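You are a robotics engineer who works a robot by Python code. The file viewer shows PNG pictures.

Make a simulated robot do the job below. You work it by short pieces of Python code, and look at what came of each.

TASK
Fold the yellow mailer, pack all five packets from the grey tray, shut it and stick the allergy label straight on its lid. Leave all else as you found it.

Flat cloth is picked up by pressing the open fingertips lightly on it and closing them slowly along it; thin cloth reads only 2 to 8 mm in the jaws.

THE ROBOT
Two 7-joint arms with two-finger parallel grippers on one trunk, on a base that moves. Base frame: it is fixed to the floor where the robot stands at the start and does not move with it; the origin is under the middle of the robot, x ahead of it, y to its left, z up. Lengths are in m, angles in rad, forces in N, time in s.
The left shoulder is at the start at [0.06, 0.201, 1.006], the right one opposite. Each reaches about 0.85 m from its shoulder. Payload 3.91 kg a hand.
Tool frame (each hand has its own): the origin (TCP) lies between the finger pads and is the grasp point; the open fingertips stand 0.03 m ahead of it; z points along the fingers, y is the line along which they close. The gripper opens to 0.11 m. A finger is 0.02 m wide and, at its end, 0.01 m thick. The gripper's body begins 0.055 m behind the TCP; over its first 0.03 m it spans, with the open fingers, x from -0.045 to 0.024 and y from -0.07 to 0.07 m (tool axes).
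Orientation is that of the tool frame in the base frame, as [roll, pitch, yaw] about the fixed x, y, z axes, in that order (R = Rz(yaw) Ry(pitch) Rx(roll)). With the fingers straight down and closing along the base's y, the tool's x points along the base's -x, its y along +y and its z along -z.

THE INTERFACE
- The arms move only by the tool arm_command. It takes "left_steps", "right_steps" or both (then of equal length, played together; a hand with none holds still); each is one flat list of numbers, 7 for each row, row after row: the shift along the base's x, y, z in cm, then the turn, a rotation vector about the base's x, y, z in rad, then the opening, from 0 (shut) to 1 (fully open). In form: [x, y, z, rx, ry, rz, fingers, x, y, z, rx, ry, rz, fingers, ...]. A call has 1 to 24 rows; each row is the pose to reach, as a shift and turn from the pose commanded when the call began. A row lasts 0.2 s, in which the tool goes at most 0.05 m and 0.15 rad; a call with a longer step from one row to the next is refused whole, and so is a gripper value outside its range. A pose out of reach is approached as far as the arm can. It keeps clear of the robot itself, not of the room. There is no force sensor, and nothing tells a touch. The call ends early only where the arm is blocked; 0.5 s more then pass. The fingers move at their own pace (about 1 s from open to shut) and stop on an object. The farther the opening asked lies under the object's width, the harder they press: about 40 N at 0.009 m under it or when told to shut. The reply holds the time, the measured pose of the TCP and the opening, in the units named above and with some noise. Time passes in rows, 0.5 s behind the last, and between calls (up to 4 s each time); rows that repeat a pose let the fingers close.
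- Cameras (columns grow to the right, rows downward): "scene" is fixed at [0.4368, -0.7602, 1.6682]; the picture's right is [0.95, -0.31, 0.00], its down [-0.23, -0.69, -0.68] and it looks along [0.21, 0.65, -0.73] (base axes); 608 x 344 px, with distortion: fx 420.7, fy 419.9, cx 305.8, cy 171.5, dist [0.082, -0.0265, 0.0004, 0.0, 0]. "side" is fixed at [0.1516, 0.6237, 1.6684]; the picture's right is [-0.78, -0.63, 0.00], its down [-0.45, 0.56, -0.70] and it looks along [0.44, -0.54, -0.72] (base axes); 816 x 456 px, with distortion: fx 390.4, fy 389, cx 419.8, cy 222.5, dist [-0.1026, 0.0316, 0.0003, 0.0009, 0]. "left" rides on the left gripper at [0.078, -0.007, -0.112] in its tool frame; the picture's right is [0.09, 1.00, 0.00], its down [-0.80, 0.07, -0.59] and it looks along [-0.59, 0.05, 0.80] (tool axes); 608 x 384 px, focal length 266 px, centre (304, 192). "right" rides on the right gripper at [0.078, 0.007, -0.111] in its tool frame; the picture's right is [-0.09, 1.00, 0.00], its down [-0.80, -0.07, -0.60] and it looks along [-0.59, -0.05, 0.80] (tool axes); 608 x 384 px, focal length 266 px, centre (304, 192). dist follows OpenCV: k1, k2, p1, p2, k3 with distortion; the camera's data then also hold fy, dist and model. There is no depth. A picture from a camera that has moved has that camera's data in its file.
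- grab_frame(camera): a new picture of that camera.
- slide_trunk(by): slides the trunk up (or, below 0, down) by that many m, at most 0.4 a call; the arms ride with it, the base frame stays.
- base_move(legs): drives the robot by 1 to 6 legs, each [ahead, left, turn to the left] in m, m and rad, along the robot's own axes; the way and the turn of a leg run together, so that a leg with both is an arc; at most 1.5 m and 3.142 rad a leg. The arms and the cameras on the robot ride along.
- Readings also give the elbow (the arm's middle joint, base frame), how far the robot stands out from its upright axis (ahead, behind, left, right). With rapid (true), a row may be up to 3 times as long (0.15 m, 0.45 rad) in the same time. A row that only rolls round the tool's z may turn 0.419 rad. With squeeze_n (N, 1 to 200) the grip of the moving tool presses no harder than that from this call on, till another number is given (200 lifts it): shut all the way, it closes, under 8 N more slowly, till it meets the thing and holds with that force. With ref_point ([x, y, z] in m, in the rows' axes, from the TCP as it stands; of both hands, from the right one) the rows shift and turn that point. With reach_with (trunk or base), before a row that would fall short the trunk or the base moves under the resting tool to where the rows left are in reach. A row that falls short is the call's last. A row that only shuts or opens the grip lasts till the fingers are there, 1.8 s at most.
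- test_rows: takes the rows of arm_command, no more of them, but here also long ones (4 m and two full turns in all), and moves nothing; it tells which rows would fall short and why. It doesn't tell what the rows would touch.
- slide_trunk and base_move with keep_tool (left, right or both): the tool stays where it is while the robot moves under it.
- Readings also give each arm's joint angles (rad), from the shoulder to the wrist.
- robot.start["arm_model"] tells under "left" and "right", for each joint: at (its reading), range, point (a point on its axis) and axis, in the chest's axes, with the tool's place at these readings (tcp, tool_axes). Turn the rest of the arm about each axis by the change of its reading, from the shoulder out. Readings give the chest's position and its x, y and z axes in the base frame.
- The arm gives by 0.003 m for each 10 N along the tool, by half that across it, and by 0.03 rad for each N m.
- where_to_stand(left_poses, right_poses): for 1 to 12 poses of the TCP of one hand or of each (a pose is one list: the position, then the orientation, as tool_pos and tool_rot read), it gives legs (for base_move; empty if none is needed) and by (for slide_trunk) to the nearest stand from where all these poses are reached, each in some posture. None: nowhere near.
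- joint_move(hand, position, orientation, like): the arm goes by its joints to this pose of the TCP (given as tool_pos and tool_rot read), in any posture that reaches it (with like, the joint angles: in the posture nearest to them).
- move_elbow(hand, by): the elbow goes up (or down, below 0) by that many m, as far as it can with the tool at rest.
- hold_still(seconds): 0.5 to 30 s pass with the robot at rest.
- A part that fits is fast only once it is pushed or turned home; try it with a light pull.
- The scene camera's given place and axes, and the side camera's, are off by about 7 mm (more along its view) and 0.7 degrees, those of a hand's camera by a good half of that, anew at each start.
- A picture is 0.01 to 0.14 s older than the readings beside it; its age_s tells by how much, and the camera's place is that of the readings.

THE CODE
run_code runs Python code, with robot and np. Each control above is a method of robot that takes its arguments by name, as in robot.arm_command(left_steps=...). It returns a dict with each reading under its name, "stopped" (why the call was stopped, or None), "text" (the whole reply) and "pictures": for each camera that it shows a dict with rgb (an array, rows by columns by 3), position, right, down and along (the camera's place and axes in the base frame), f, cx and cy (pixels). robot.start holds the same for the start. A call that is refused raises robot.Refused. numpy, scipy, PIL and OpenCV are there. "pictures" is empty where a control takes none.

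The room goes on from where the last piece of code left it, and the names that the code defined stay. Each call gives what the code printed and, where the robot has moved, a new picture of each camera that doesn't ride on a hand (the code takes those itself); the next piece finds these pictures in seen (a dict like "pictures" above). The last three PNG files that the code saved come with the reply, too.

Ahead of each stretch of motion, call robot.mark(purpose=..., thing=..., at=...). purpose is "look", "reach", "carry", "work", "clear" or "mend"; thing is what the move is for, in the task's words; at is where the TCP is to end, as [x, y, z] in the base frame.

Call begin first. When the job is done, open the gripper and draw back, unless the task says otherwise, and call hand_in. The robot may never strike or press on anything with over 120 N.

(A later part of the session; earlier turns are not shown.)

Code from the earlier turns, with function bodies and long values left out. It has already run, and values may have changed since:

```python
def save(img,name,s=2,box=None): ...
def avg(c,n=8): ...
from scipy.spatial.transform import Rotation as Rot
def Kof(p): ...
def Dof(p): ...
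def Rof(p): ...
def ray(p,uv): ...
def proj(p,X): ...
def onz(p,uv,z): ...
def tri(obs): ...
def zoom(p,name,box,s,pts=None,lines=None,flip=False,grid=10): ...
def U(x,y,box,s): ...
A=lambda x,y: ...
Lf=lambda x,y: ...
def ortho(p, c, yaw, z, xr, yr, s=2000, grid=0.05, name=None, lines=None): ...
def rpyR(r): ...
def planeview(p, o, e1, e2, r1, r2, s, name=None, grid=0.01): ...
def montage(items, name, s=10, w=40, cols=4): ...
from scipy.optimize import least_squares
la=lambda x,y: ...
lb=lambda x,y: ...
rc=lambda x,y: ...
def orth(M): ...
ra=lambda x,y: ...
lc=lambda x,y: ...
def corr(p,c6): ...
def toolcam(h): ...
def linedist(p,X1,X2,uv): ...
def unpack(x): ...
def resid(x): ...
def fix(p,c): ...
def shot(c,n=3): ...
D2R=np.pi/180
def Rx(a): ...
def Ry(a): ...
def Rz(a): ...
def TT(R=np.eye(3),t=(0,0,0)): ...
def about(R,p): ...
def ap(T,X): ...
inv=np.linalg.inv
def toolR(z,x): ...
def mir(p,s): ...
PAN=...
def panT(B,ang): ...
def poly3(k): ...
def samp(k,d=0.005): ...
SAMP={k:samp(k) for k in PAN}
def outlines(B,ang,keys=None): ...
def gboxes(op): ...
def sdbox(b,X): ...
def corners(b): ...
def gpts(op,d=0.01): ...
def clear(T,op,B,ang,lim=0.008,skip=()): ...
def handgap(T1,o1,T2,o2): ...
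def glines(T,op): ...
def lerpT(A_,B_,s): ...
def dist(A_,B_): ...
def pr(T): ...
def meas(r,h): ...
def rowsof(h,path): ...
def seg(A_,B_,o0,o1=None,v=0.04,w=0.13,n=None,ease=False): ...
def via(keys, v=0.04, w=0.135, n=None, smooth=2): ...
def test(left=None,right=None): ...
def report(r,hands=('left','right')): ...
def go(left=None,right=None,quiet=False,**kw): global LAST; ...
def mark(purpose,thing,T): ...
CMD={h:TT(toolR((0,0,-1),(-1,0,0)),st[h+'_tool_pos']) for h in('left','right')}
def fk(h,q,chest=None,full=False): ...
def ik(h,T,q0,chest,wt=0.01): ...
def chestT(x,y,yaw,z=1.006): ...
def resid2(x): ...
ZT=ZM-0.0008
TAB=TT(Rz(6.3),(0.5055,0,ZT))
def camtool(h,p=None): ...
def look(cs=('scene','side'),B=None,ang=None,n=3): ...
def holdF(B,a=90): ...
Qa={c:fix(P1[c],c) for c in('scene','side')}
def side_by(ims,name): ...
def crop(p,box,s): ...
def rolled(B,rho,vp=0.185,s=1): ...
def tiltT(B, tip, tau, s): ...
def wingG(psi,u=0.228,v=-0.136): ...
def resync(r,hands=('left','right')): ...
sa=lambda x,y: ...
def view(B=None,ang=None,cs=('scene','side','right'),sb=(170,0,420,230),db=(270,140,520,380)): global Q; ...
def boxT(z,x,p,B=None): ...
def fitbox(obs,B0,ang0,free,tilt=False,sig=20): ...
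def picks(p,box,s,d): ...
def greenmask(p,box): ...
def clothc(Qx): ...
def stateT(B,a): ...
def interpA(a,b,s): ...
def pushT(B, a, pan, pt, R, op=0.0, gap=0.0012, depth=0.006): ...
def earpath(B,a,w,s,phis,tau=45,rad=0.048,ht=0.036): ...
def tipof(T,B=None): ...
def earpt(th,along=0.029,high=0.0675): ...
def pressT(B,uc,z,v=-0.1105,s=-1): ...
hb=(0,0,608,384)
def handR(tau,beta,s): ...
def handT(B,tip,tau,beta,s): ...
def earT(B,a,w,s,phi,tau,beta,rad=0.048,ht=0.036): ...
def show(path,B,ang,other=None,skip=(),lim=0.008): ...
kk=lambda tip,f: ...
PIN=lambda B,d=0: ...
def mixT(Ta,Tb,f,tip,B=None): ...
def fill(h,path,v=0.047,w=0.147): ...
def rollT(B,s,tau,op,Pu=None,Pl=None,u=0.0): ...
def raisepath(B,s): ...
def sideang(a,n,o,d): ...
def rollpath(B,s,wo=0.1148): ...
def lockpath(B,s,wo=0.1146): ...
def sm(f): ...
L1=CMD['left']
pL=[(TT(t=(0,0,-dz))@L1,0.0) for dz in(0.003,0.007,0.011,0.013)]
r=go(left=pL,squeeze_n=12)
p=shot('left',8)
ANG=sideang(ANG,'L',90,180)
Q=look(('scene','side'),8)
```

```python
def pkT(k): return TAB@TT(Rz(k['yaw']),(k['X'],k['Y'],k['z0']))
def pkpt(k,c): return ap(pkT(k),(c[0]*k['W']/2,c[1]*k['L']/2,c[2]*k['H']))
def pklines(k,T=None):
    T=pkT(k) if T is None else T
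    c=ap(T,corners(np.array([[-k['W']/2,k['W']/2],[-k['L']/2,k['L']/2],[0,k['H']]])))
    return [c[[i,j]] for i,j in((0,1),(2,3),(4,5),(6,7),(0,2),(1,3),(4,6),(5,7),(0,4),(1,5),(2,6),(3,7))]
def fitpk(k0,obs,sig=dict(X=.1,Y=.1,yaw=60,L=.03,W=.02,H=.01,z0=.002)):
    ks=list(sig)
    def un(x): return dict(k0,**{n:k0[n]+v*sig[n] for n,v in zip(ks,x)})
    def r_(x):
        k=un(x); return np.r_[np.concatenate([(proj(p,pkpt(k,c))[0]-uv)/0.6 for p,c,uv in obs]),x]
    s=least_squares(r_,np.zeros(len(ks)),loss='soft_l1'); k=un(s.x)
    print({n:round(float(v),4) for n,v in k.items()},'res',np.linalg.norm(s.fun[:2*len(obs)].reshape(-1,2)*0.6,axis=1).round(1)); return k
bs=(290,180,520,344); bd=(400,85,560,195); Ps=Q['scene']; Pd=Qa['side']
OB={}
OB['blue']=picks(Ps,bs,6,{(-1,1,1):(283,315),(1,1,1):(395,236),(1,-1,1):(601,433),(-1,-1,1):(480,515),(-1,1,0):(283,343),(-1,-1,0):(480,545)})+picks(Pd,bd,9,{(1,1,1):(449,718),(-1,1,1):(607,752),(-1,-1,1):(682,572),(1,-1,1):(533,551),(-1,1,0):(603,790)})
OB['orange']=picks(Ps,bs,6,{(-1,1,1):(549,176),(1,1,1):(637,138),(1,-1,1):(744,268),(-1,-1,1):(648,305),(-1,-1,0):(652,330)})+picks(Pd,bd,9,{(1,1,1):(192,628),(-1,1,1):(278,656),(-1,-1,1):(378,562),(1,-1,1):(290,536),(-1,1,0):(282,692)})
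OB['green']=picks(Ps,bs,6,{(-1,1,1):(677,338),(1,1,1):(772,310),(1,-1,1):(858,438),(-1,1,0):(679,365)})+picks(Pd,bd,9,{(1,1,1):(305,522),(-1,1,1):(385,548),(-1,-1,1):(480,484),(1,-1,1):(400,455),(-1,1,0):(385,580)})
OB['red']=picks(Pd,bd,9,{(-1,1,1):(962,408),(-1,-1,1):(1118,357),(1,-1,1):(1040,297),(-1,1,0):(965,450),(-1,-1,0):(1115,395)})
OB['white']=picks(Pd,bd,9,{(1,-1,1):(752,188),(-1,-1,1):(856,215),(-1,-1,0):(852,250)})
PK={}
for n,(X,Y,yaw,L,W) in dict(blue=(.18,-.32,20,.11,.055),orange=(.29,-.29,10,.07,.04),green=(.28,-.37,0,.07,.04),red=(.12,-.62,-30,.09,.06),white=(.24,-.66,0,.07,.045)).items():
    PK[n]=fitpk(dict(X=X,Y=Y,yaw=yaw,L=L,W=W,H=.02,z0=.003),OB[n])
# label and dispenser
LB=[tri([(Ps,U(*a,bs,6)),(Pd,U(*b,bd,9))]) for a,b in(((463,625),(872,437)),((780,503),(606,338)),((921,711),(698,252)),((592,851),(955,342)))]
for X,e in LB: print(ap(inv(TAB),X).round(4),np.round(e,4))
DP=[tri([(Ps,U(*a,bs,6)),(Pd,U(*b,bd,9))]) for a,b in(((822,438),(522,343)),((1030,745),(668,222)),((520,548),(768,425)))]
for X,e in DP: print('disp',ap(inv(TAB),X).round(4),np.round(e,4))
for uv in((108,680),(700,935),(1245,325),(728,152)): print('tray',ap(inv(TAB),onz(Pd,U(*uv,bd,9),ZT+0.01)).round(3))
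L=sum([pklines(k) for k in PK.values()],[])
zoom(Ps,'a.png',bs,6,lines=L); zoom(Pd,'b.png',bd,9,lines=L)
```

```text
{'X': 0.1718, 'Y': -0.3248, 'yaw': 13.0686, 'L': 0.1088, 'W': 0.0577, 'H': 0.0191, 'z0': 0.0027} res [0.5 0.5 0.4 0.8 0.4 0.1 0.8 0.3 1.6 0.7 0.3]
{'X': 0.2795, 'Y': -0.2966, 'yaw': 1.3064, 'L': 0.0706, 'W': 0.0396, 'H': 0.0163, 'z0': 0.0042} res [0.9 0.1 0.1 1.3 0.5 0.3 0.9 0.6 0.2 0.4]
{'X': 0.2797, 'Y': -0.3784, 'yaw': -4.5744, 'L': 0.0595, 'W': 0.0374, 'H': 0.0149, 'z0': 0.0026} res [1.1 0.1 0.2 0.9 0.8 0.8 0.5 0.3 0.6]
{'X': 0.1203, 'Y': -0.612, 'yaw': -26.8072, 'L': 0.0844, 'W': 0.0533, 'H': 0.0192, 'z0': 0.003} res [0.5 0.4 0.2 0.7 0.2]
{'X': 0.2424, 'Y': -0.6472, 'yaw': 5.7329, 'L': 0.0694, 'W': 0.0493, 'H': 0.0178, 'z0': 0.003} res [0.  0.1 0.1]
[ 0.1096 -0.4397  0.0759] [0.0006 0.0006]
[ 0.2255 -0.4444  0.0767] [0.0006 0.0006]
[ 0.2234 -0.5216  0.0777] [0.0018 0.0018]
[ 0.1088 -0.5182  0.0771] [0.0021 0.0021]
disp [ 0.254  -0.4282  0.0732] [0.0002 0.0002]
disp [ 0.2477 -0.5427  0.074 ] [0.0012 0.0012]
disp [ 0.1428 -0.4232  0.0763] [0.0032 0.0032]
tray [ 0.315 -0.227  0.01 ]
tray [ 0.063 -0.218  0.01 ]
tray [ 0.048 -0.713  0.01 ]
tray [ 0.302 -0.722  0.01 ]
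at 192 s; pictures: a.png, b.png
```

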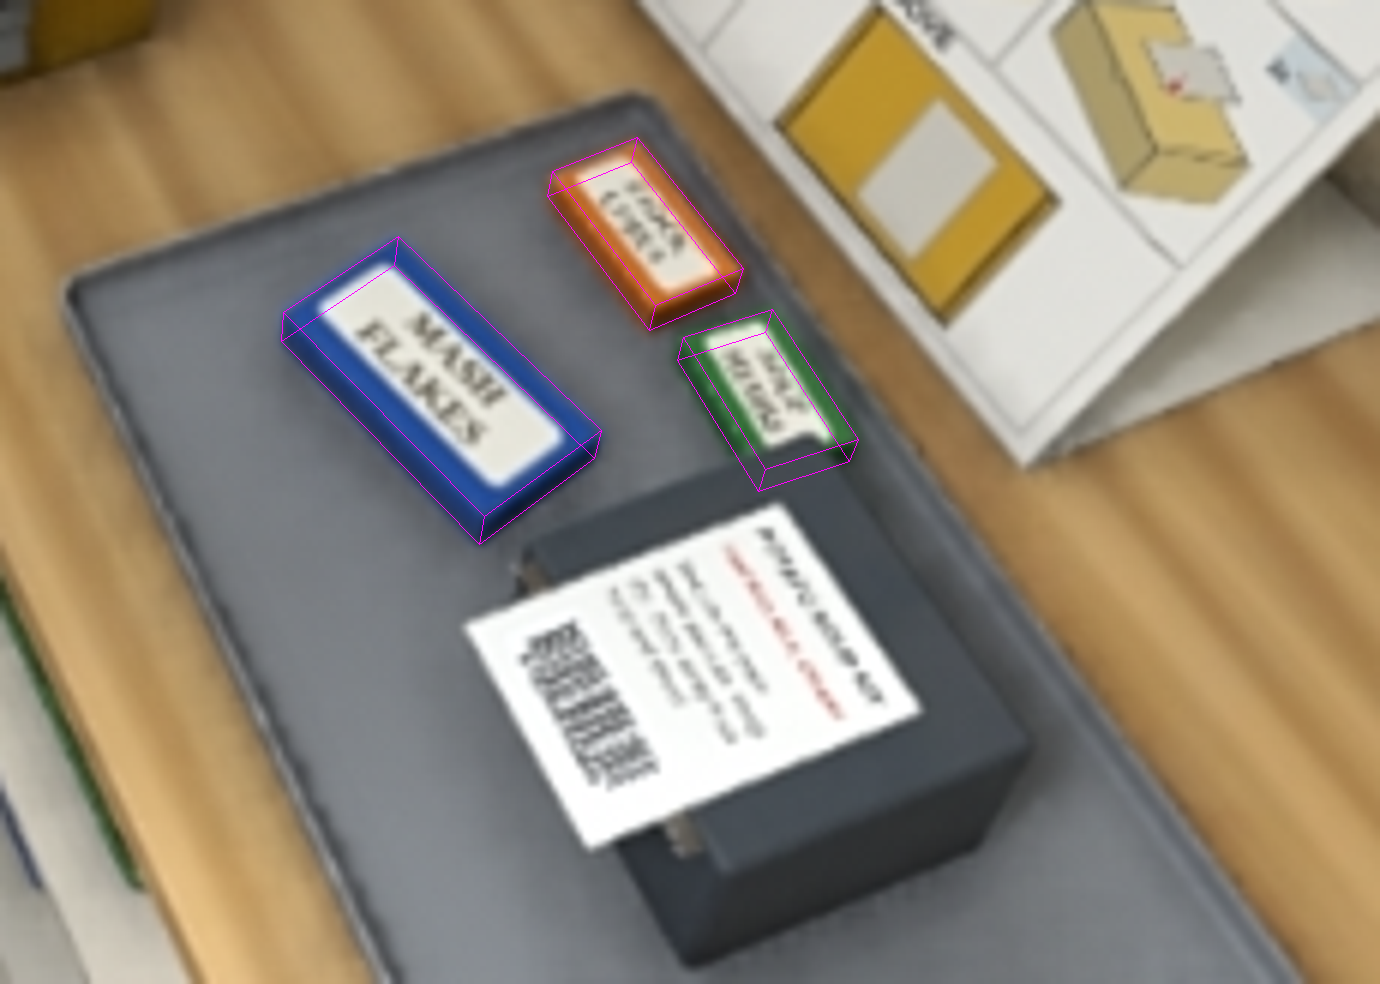

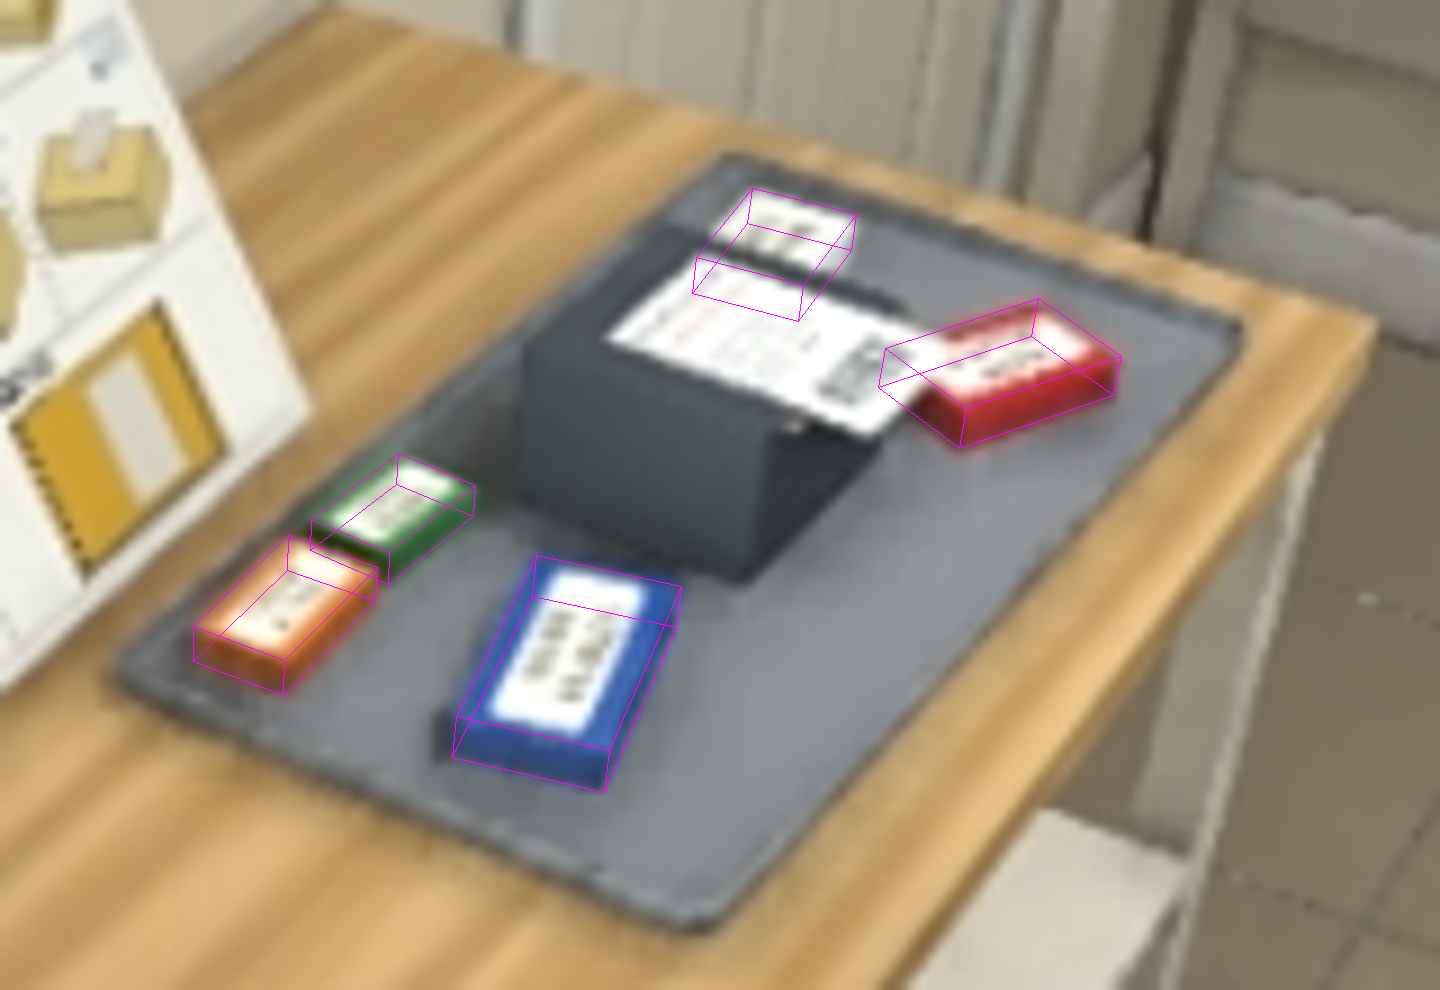

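```python
d=TAB[:3,:3]@np.array([0.108,-0.028,0])
L2=TT(t=(0,0,0.0052))@CMD['left']; R2=CMD['right']
prof=[(0,0.002),(0.08,0.005),(0.3,0.006),(0.58,0.006),(0.85,0.005),(1,0.0025),(1,0)]
pL=[(TT(t=d*f+[0,0,z])@L2,0) for f,z in prof]; pR=[(TT(t=d*f+[0,0,z])@R2,0.004) for f,z in prof]
t_=test(left=pL,right=pR); print(t_)
if t_.startswith('every'):
    mark('carry','yellow mailer: set it beside the grey tray',pR[-1][0])
    r=go(left=pL,right=pR)
    BOX=TAB@TT(t=(0.189,-0.030,0.0008))
    SB=(210,10,460,240); DB=(270,90,520,330)
    view(BOX,ANG,cs=('scene','left','right'),sb=SB,db=DB)
```

```text
every row is in reach
TEXT: left joints allow a turn about the tool's z of: [4.014, -2.967] | right joints allow a turn about the tool's z of: [3.665, -3.491]
left pos [0.6863 0.1001 0.9119] err mm [-1.2 -1.5  0.6] deg [-0.07 -0.18 -0.14] open 0.0093 q [-0.38  1.    0.24  1.13 -0.53  1.26  0.74]
right pos [ 0.7102 -0.1186  0.9146] err mm [-1.3 -2.1  2. ] deg [ 0.06 -0.22 -0.08] open 0.0090 q [ 0.06  0.65  0.05  1.4  -0.43  1.12  0.18]
t 193.6 stopped None chest [0.1427, 0.0759, 1.0059]
at 194 s; pictures: scene, side, a.png, b.png, c.png
```

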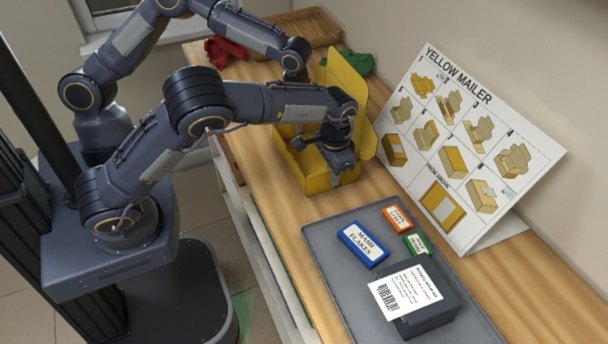

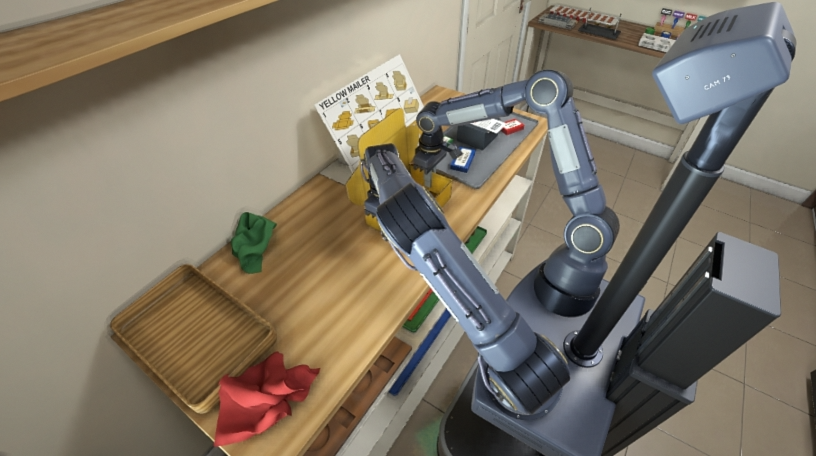

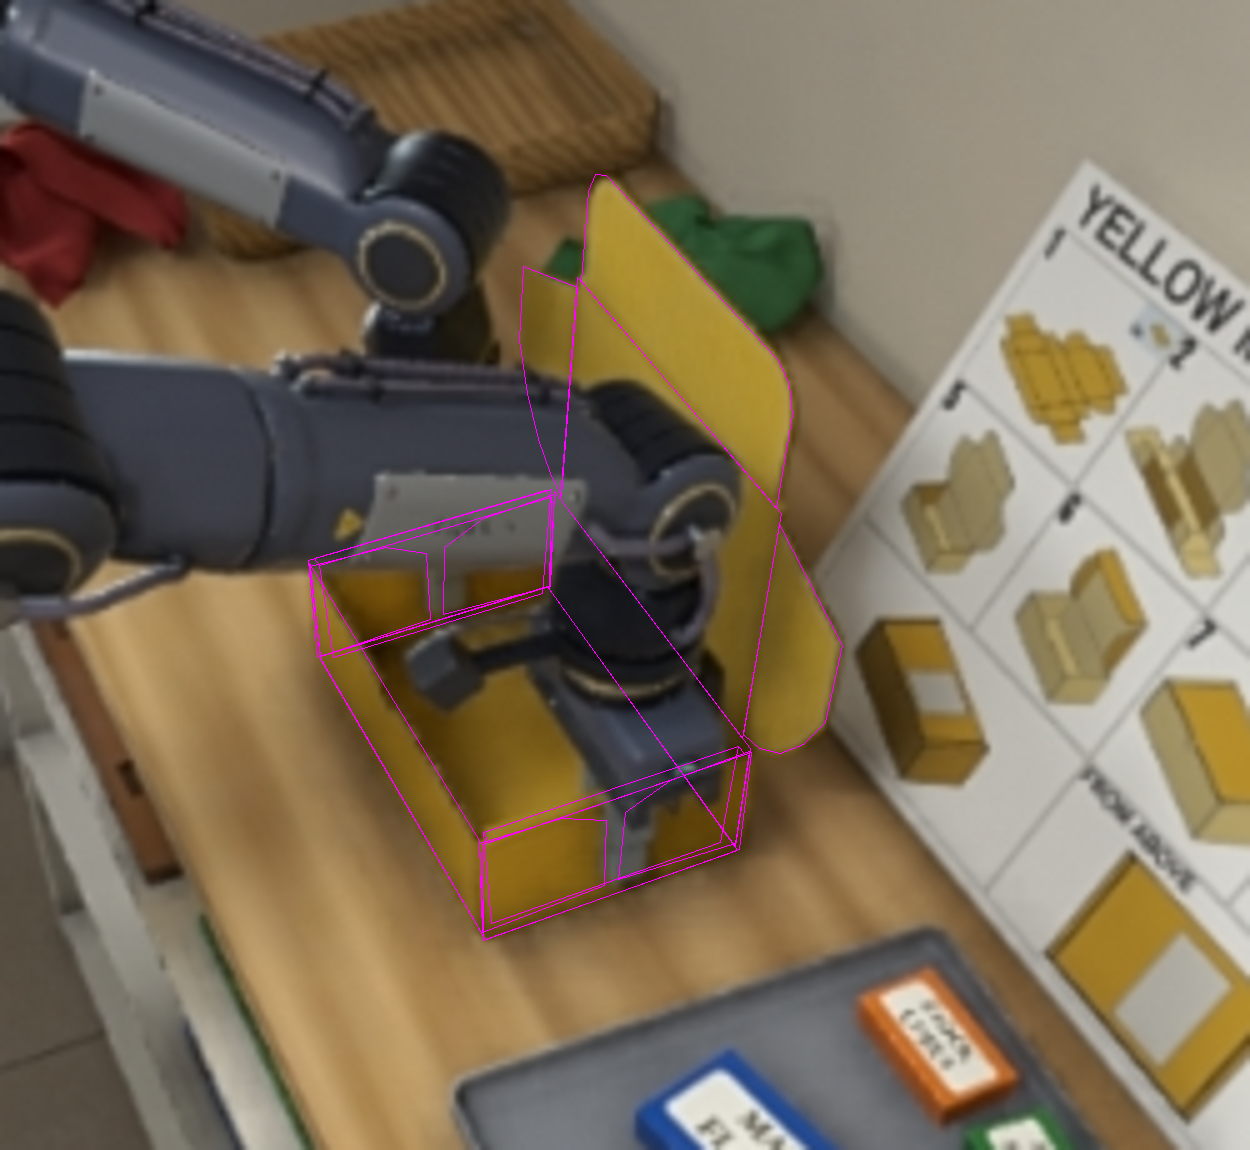

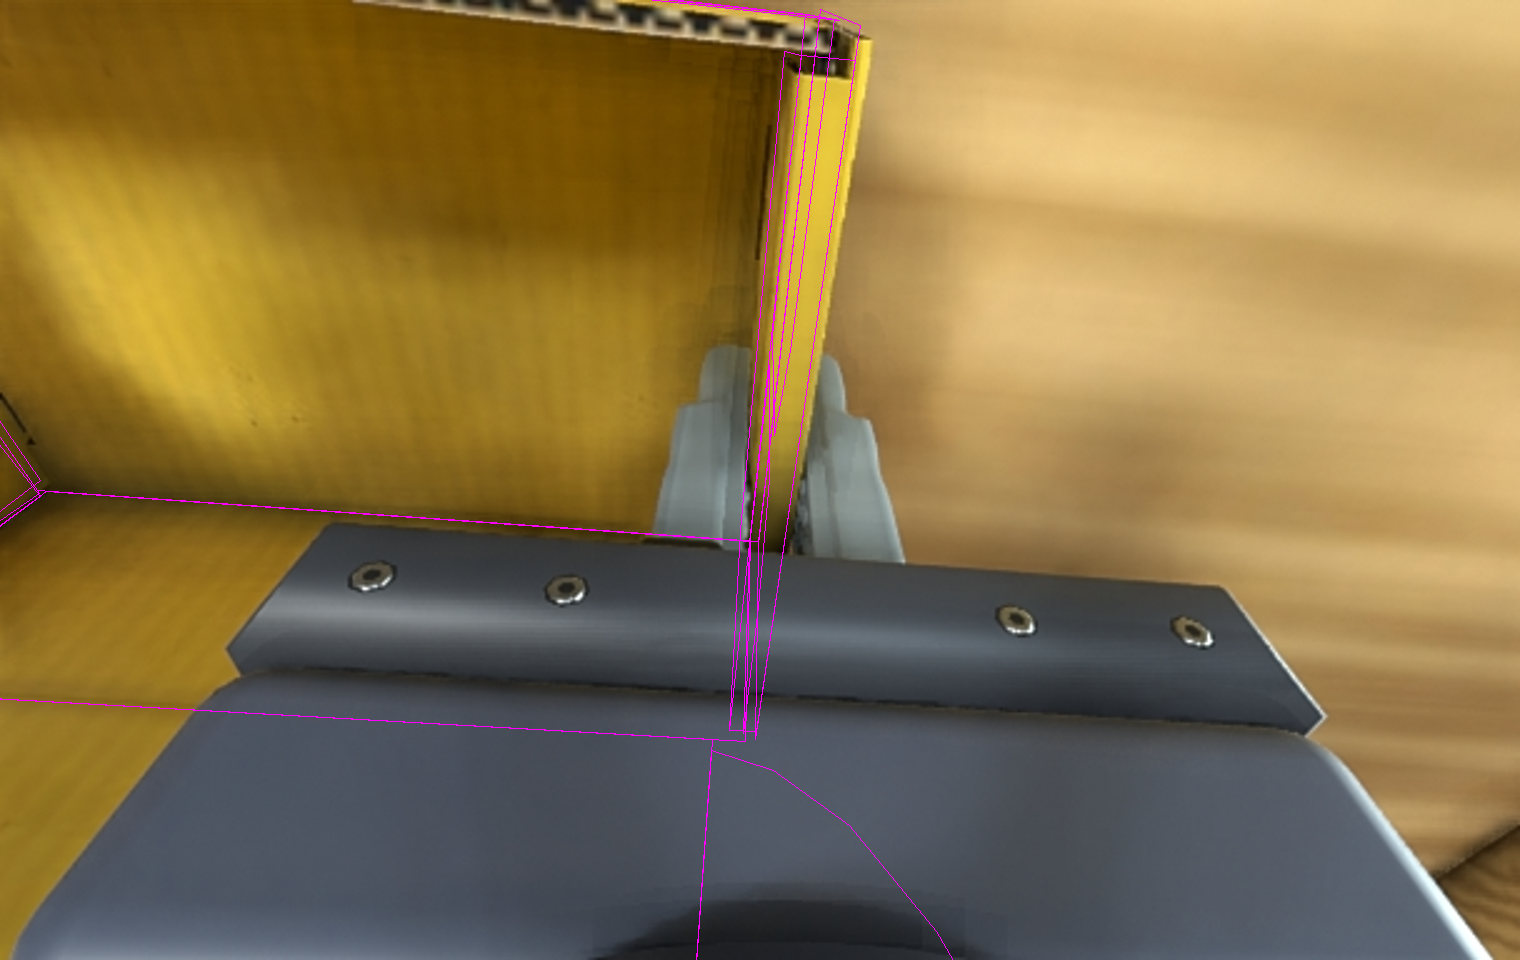

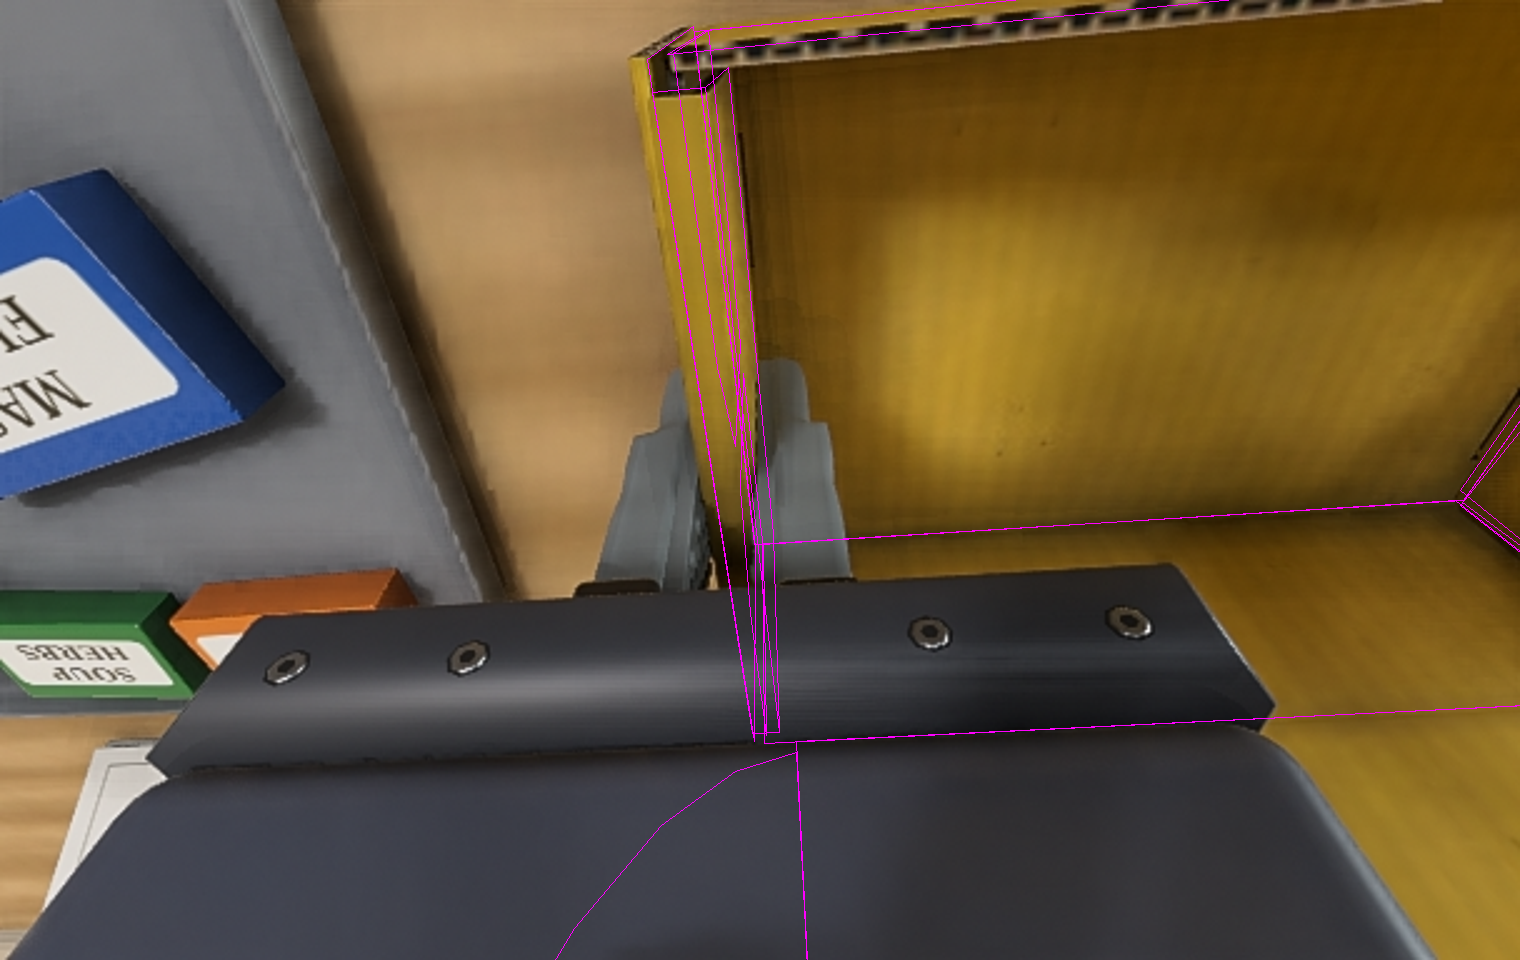

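```python
def tabT(tip,yaw,lean=0,leandir=180):
    # fingers down; camera (tool x) toward direction yaw in the table frame; top of the hand leans by lean toward leandir
    R=toolR((0,0,-1),(np.cos(yaw*D2R),np.sin(yaw*D2R),0))
    R=Rot.from_rotvec(np.array([-np.sin(leandir*D2R),np.cos(leandir*D2R),0])*lean*D2R).as_matrix()@R
    return TAB@TT(R,np.array(tip,float)-0.03*R[:,2])
DISP=dict(X=0.197,Y=-0.484,yaw=-2,L=0.12,W=0.116,H=0.076,z0=0.002)
LAB=dict(X=0.167,Y=-0.481,yaw=-1.5,L=0.078,W=0.116,H=0.001,z0=0.0765)
PLACED={}
def envclear(T,op,lim=0.01,skip=(),held=None):
    X=ap(T,gpts(op,0.007)); res={}
    if held is not None:
        k,G=held; g=np.stack(np.meshgrid(np.linspace(-k['W']/2,k['W']/2,8),np.linspace(-k['L']/2,k['L']/2,12),np.linspace(0,k['H'],3)),-1).reshape(-1,3); Xh=ap(T@G,g)
        Tp=panT(BOX,ANG); b=np.array([[-k['W']/2,k['W']/2],[-k['L']/2,k['L']/2],[0,k['H']]])
        for pn in PAN:
            d=sdbox(b,ap(inv(T@G)@Tp[pn],SAMP[pn])).min()
            if d<lim: res['held:'+pn]=round(d*1000,1)
    for n,k in list(PK.items())+[('disp',DISP),('label',LAB)]:
        if n in skip: continue
        b=np.array([[-k['W']/2,k['W']/2],[-k['L']/2,k['L']/2],[0,k['H']]]); Ti=inv(pkT(k))
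        d=sdbox(b,ap(Ti,X)).min()
        if d<lim: res[n]=round(d*1000,1)
        if held is not None:
            d=sdbox(b,ap(Ti,Xh)).min()
            if d<lim: res['held:'+n]=round(d*1000,1)
    Xt=ap(inv(TAB),X); m=(Xt[:,1]<0.0)&(Xt[:,1]>-0.45)&(Xt[:,2]<0.28)
    if m.any():
        d=((0.35+Xt[m,2]*0.57-Xt[m,0])*0.87).min()
        if d<0.03: res['card']=round(d*1000,1)
    res.update(clear(T,op,BOX,ANG,lim=lim)); return {k:float(v) for k,v in res.items()}
def showE(path,**kw):
    for T,op in path: print(tipof(T,TAB),round(op,3),envclear(T,op,**kw))
k=PK['blue']; R0=CMD['right']; L0=CMD['left']
HB=tabT((k['X'],k['Y'],0.068),90+k['yaw'])
pR=[(R0,0.028)]+via([(R0,0.028),(TT(t=(0,0,0.072))@R0,0.028),(tabT((0.178,-0.2,0.112),158),0.05),(tabT((0.172,-0.29,0.1),120),0.075),(HB,0.08)],v=0.036,w=0.14,smooth=1)
PARK=tabT((0.215,0.2,0.2),135,10,100)
pL=[(L0,0.028)]+via([(L0,0.028),(TT(t=(0,0,0.072))@L0,0.028),(tabT((0.185,0.12,0.135),168,3,100),0.028),(PARK,0.028)],v=0.03,w=0.12,smooth=1)
showE(pR); print(); showE(pL)
n=max(len(pL),len(pR)); print(len(pL),len(pR),test(left=pL+[pL[-1]]*(n-len(pL)),right=pR+[pR[-1]]*(n-len(pR))))
```

```text
[ 0.192  -0.1384  0.0233] 0.028 {'tip-:outR': 8.9, 'fin-:outR': 8.9, 'fin-:spR': 8.9}
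[ 0.192  -0.1384  0.0574] 0.028 {'tip-:outR': 8.9, 'tip-:spR': 8.9}
[ 0.1914 -0.1412  0.0912] 0.029 {}
[ 0.1866 -0.1623  0.1018] 0.037 {}
[ 0.1817 -0.1835  0.1075] 0.044 {}
[ 0.1779 -0.2039  0.111 ] 0.051 {}
[ 0.1765 -0.2221  0.1091] 0.056 {}
[ 0.1753 -0.2401  0.1067] 0.061 {}
[ 0.1741 -0.2581  0.1043] 0.066 {}
[ 0.1729 -0.2761  0.1018] 0.071 {}
[ 0.172  -0.2934  0.0961] 0.075 {}
[ 0.1719 -0.3092  0.0824] 0.078 {}
[ 0.1718 -0.3248  0.068 ] 0.08 {}

[0.192 0.081 0.022] 0.028 {}
[0.192  0.081  0.0495] 0.028 {}
[0.192  0.0811 0.0769] 0.028 {}
[0.1905 0.0893 0.1022] 0.028 {}
[0.1873 0.1075 0.1218] 0.028 {}
[0.1873 0.1252 0.1391] 0.028 {}
[0.1928 0.1403 0.1514] 0.028 {}
[0.1985 0.1552 0.1636] 0.028 {}
[0.204  0.1702 0.1757] 0.028 {}
[0.2096 0.1851 0.1878] 0.028 {}
[0.215 0.2   0.2  ] 0.028 {}
11 13 every row is in reach
at 194 s; pictures: scene, side
```

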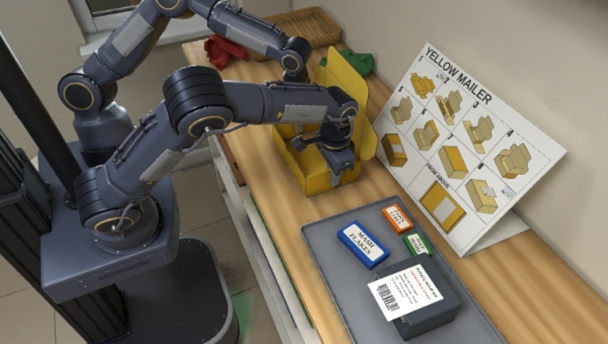

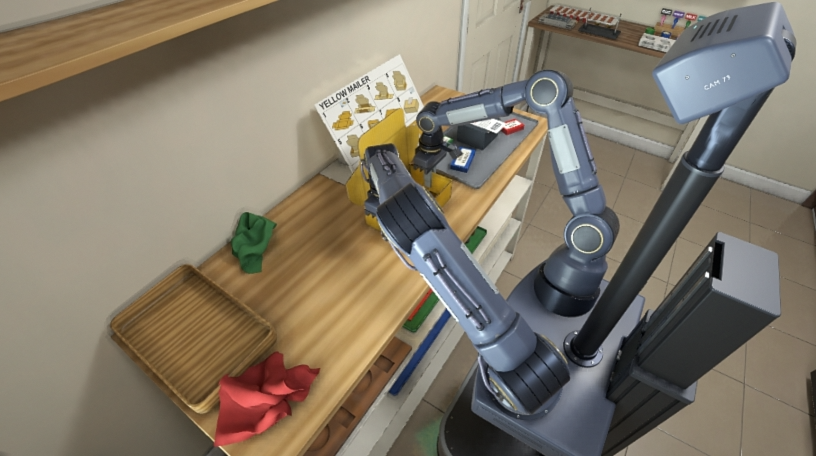

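```python
mark('clear','yellow mailer: let go of the side walls',pR[2][0])
r=go(left=pL[:3],right=pR[:3])
Q=look(('left','right','scene'),8)
zoom(Q['left'],'a.png',(0,0,608,384),2.5); zoom(Q['right'],'b.png',(0,0,608,384),2.5); zoom(Q['scene'],'c.png',SB,5,lines=outlines(BOX,ANG))
```

```text
TEXT: left joints allow a turn about the tool's z of: [4.014, -2.793] | right joints allow a turn about the tool's z of: [3.665, -3.491]
left pos [0.6861 0.1025 0.9661] err mm [-1.3  0.8 -0.1] deg [-0.08 -0.06 -0.11] open 0.0281 q [-0.4   0.94  0.25  1.05 -0.5   1.39  0.72]
right pos [ 0.7096 -0.1212  0.9822] err mm [-1.6 -1.9  1.7] deg [-0.33  0.09 -0.23] open 0.0290 q [ 0.02  0.58  0.06  1.3  -0.4   1.3   0.17]
t 196.4 stopped None chest [0.1427, 0.0759, 1.0058]
at 196 s; pictures: scene, side, a.png, b.png, c.png
```

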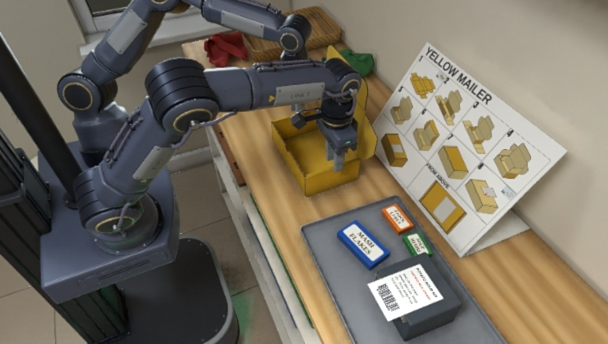

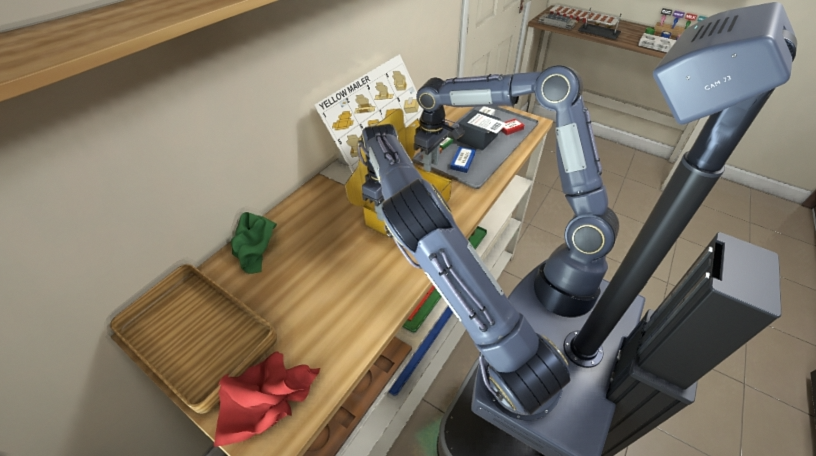

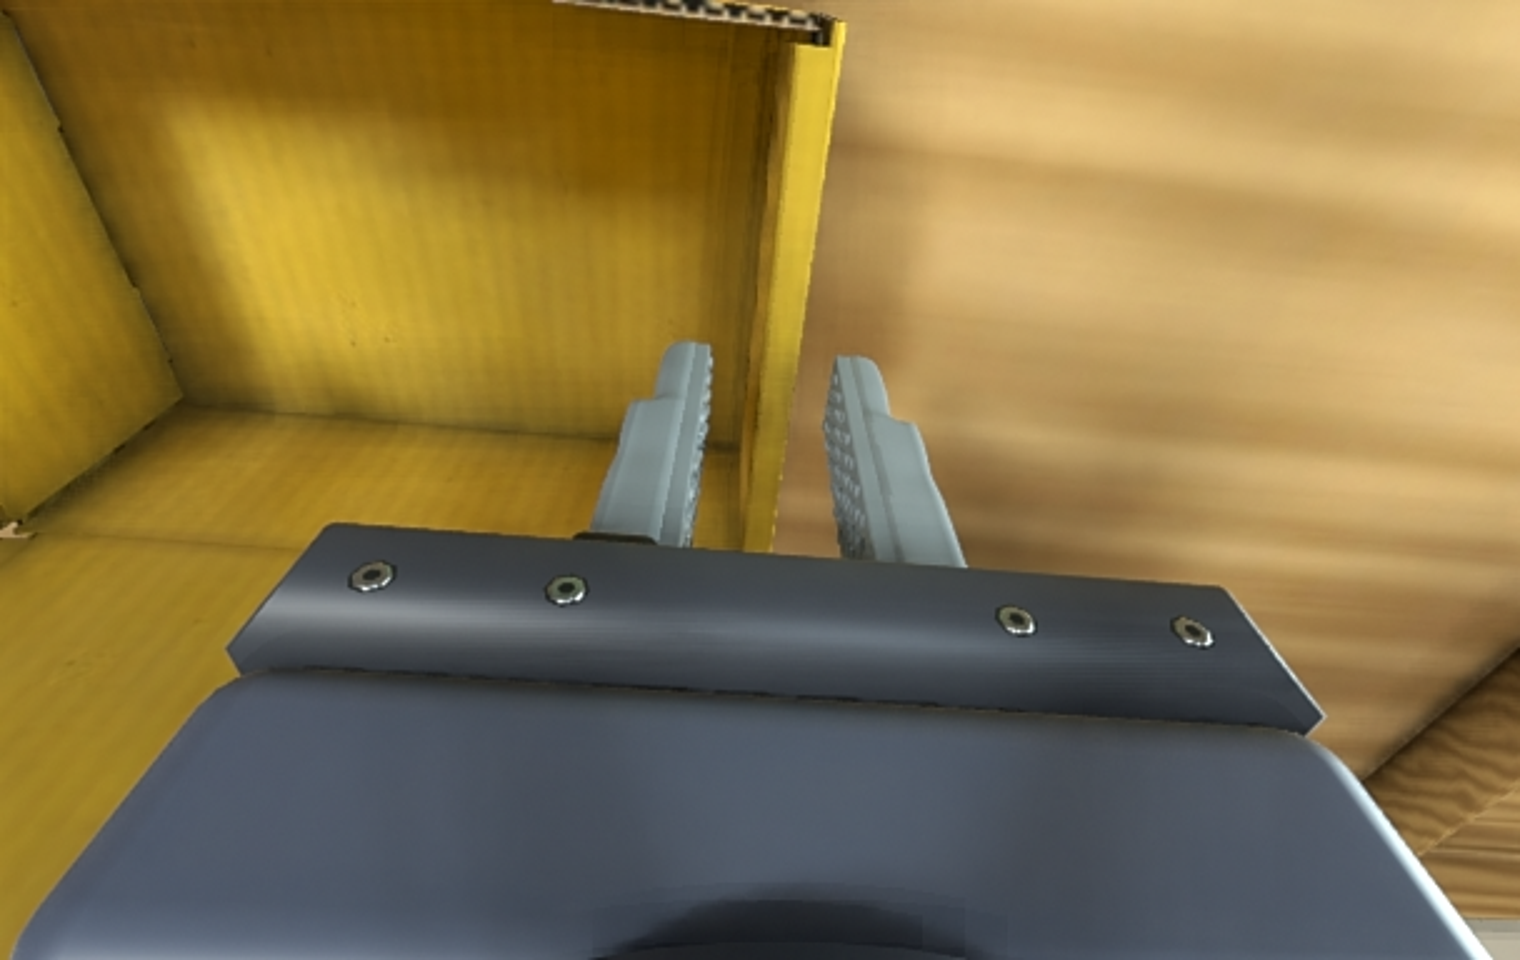

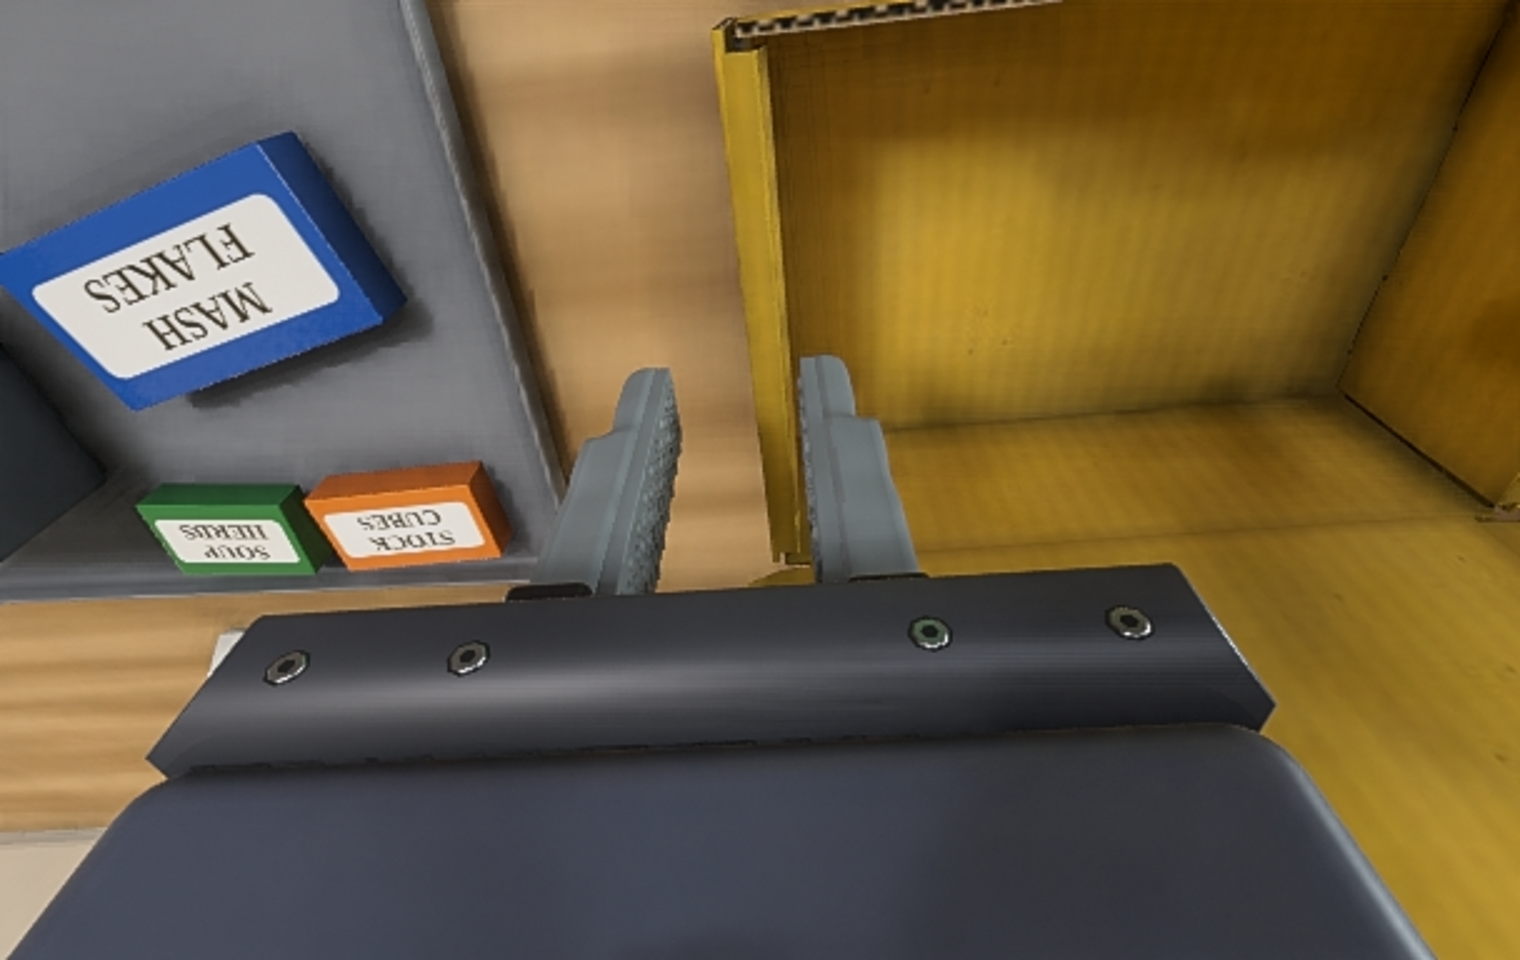

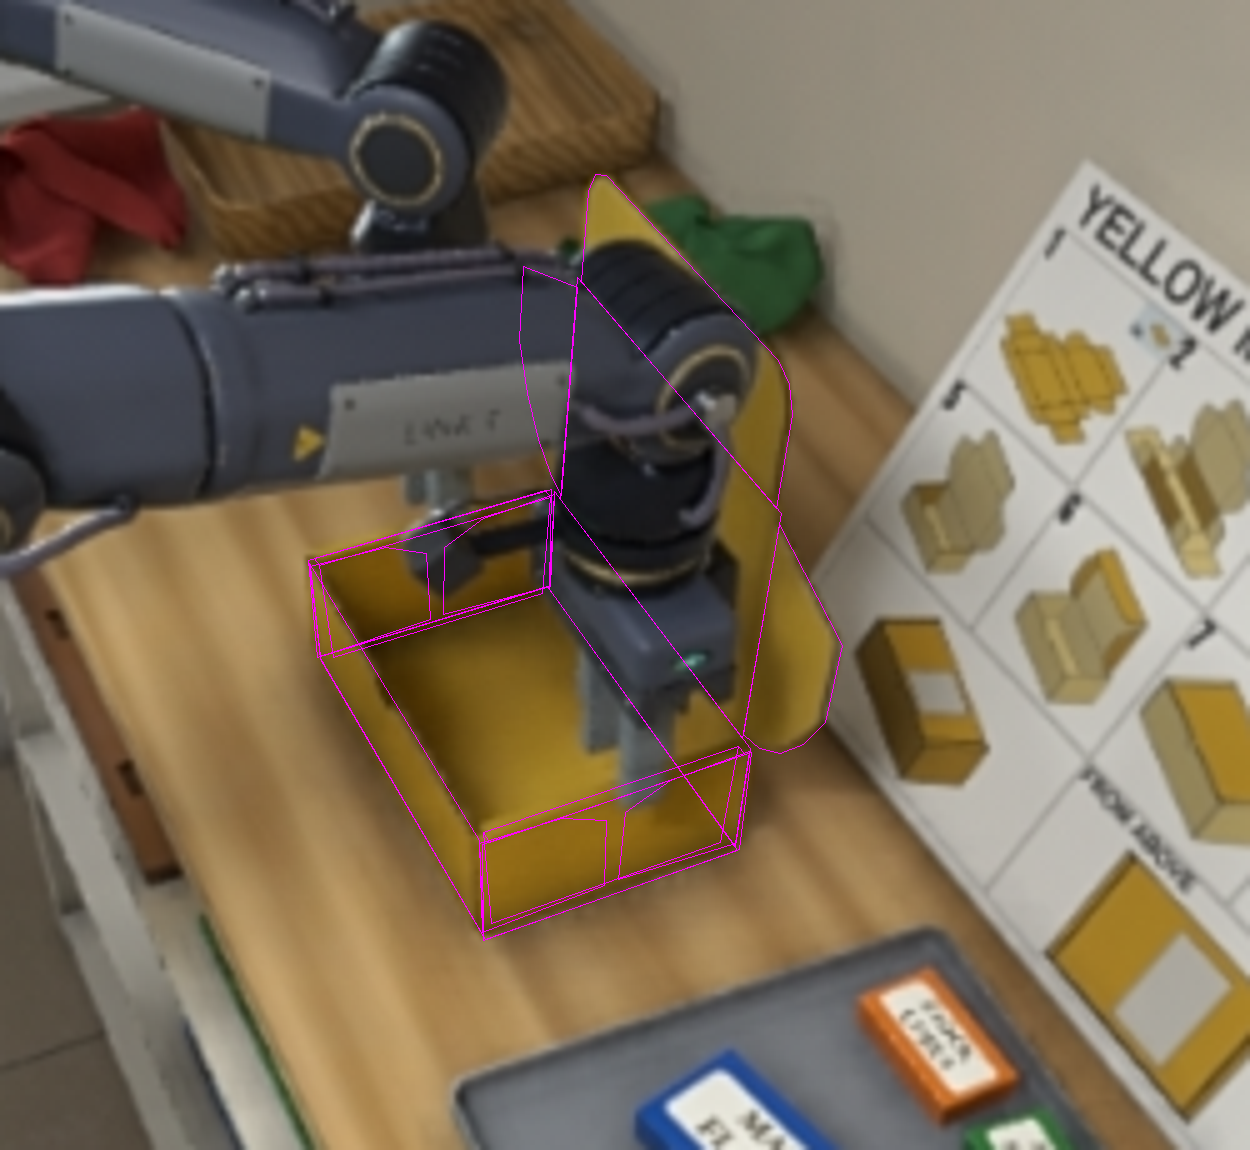

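```python
Pr=Q['right']
OB['blue']+=picks(Pr,hb,2.5,{(-1,1,1):(256,141),(1,1,1):(384,321),(1,-1,1):(133,411),(-1,1,0):(294,131),(1,1,0):(407,299)})
OB['orange']+=picks(Pr,hb,2.5,{(-1,1,1):(468,484),(1,1,1):(502,557),(1,-1,1):(348,571),(-1,-1,1):(304,498),(-1,1,0):(483,460),(-1,-1,0):(327,474),(1,1,0):(513,536)})
OB['green']+=picks(Pr,hb,2.5,{(-1,1,1):(278,505),(1,1,1):(318,574),(1,-1,1):(183,575),(-1,-1,1):(135,505),(-1,1,0):(300,485),(-1,-1,0):(163,483)})
for n in('blue','orange','green'): PK[n]=fitpk(PK[n],OB[n])
for uv in((150,598),(400,588),(520,583),(420,565),(545,520),(480,290)): print('rim',[ap(inv(TAB),onz(Pr,U(*uv,hb,2.5),ZT+z)).round(4) for z in(0.004,0.012)])
zoom(Pr,'a.png',(0,40,240,260),6,lines=sum([pklines(PK[n]) for n in('blue','orange','green')],[]))
zoom(Q['left'],'b.png',(0,0,90,220),6); zoom(Pr,'c.png',(518,0,608,220),6)
```

```text
{'X': 0.1724, 'Y': -0.3252, 'yaw': 12.7244, 'L': 0.1089, 'W': 0.0572, 'H': 0.0192, 'z0': 0.0031} res [0.9 0.9 0.5 1.1 0.6 0.2 0.8 0.4 1.4 0.6 0.1 0.1 0.2 0.6 0.7 0.5]
{'X': 0.2787, 'Y': -0.2973, 'yaw': 0.3315, 'L': 0.069, 'W': 0.0404, 'H': 0.0166, 'z0': 0.0045} res [0.8 0.7 0.4 0.5 1.2 0.7 1.1 0.7 0.2 0.5 0.2 0.6 1.2 0.2 0.3 0.7 1.2]
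{'X': 0.2799, 'Y': -0.3785, 'yaw': -5.593, 'L': 0.0597, 'W': 0.039, 'H': 0.0155, 'z0': 0.0027} res [1.1 0.9 0.4 1.1 0.9 0.7 0.2 0.5 0.6 0.5 0.6 0.8 0.2 0.7 0.3]
rim [array([ 0.3231, -0.456 ,  0.004 ]), array([ 0.3157, -0.4446,  0.012 ])]
rim [array([ 0.3283, -0.3297,  0.004 ]), array([ 0.3207, -0.3228,  0.012 ])]
rim [array([ 0.3306, -0.2704,  0.004 ]), array([ 0.3229, -0.2655,  0.012 ])]
rim [array([ 0.3143, -0.3138,  0.004 ]), array([ 0.3072, -0.3074,  0.012 ])]
rim [array([ 0.2929, -0.2467,  0.004 ]), array([ 0.2865, -0.2426,  0.012 ])]
rim [array([ 0.1873, -0.2386,  0.004 ]), array([ 0.1846, -0.2348,  0.012 ])]
at 196 s; pictures: a.png, b.png, c.png
```

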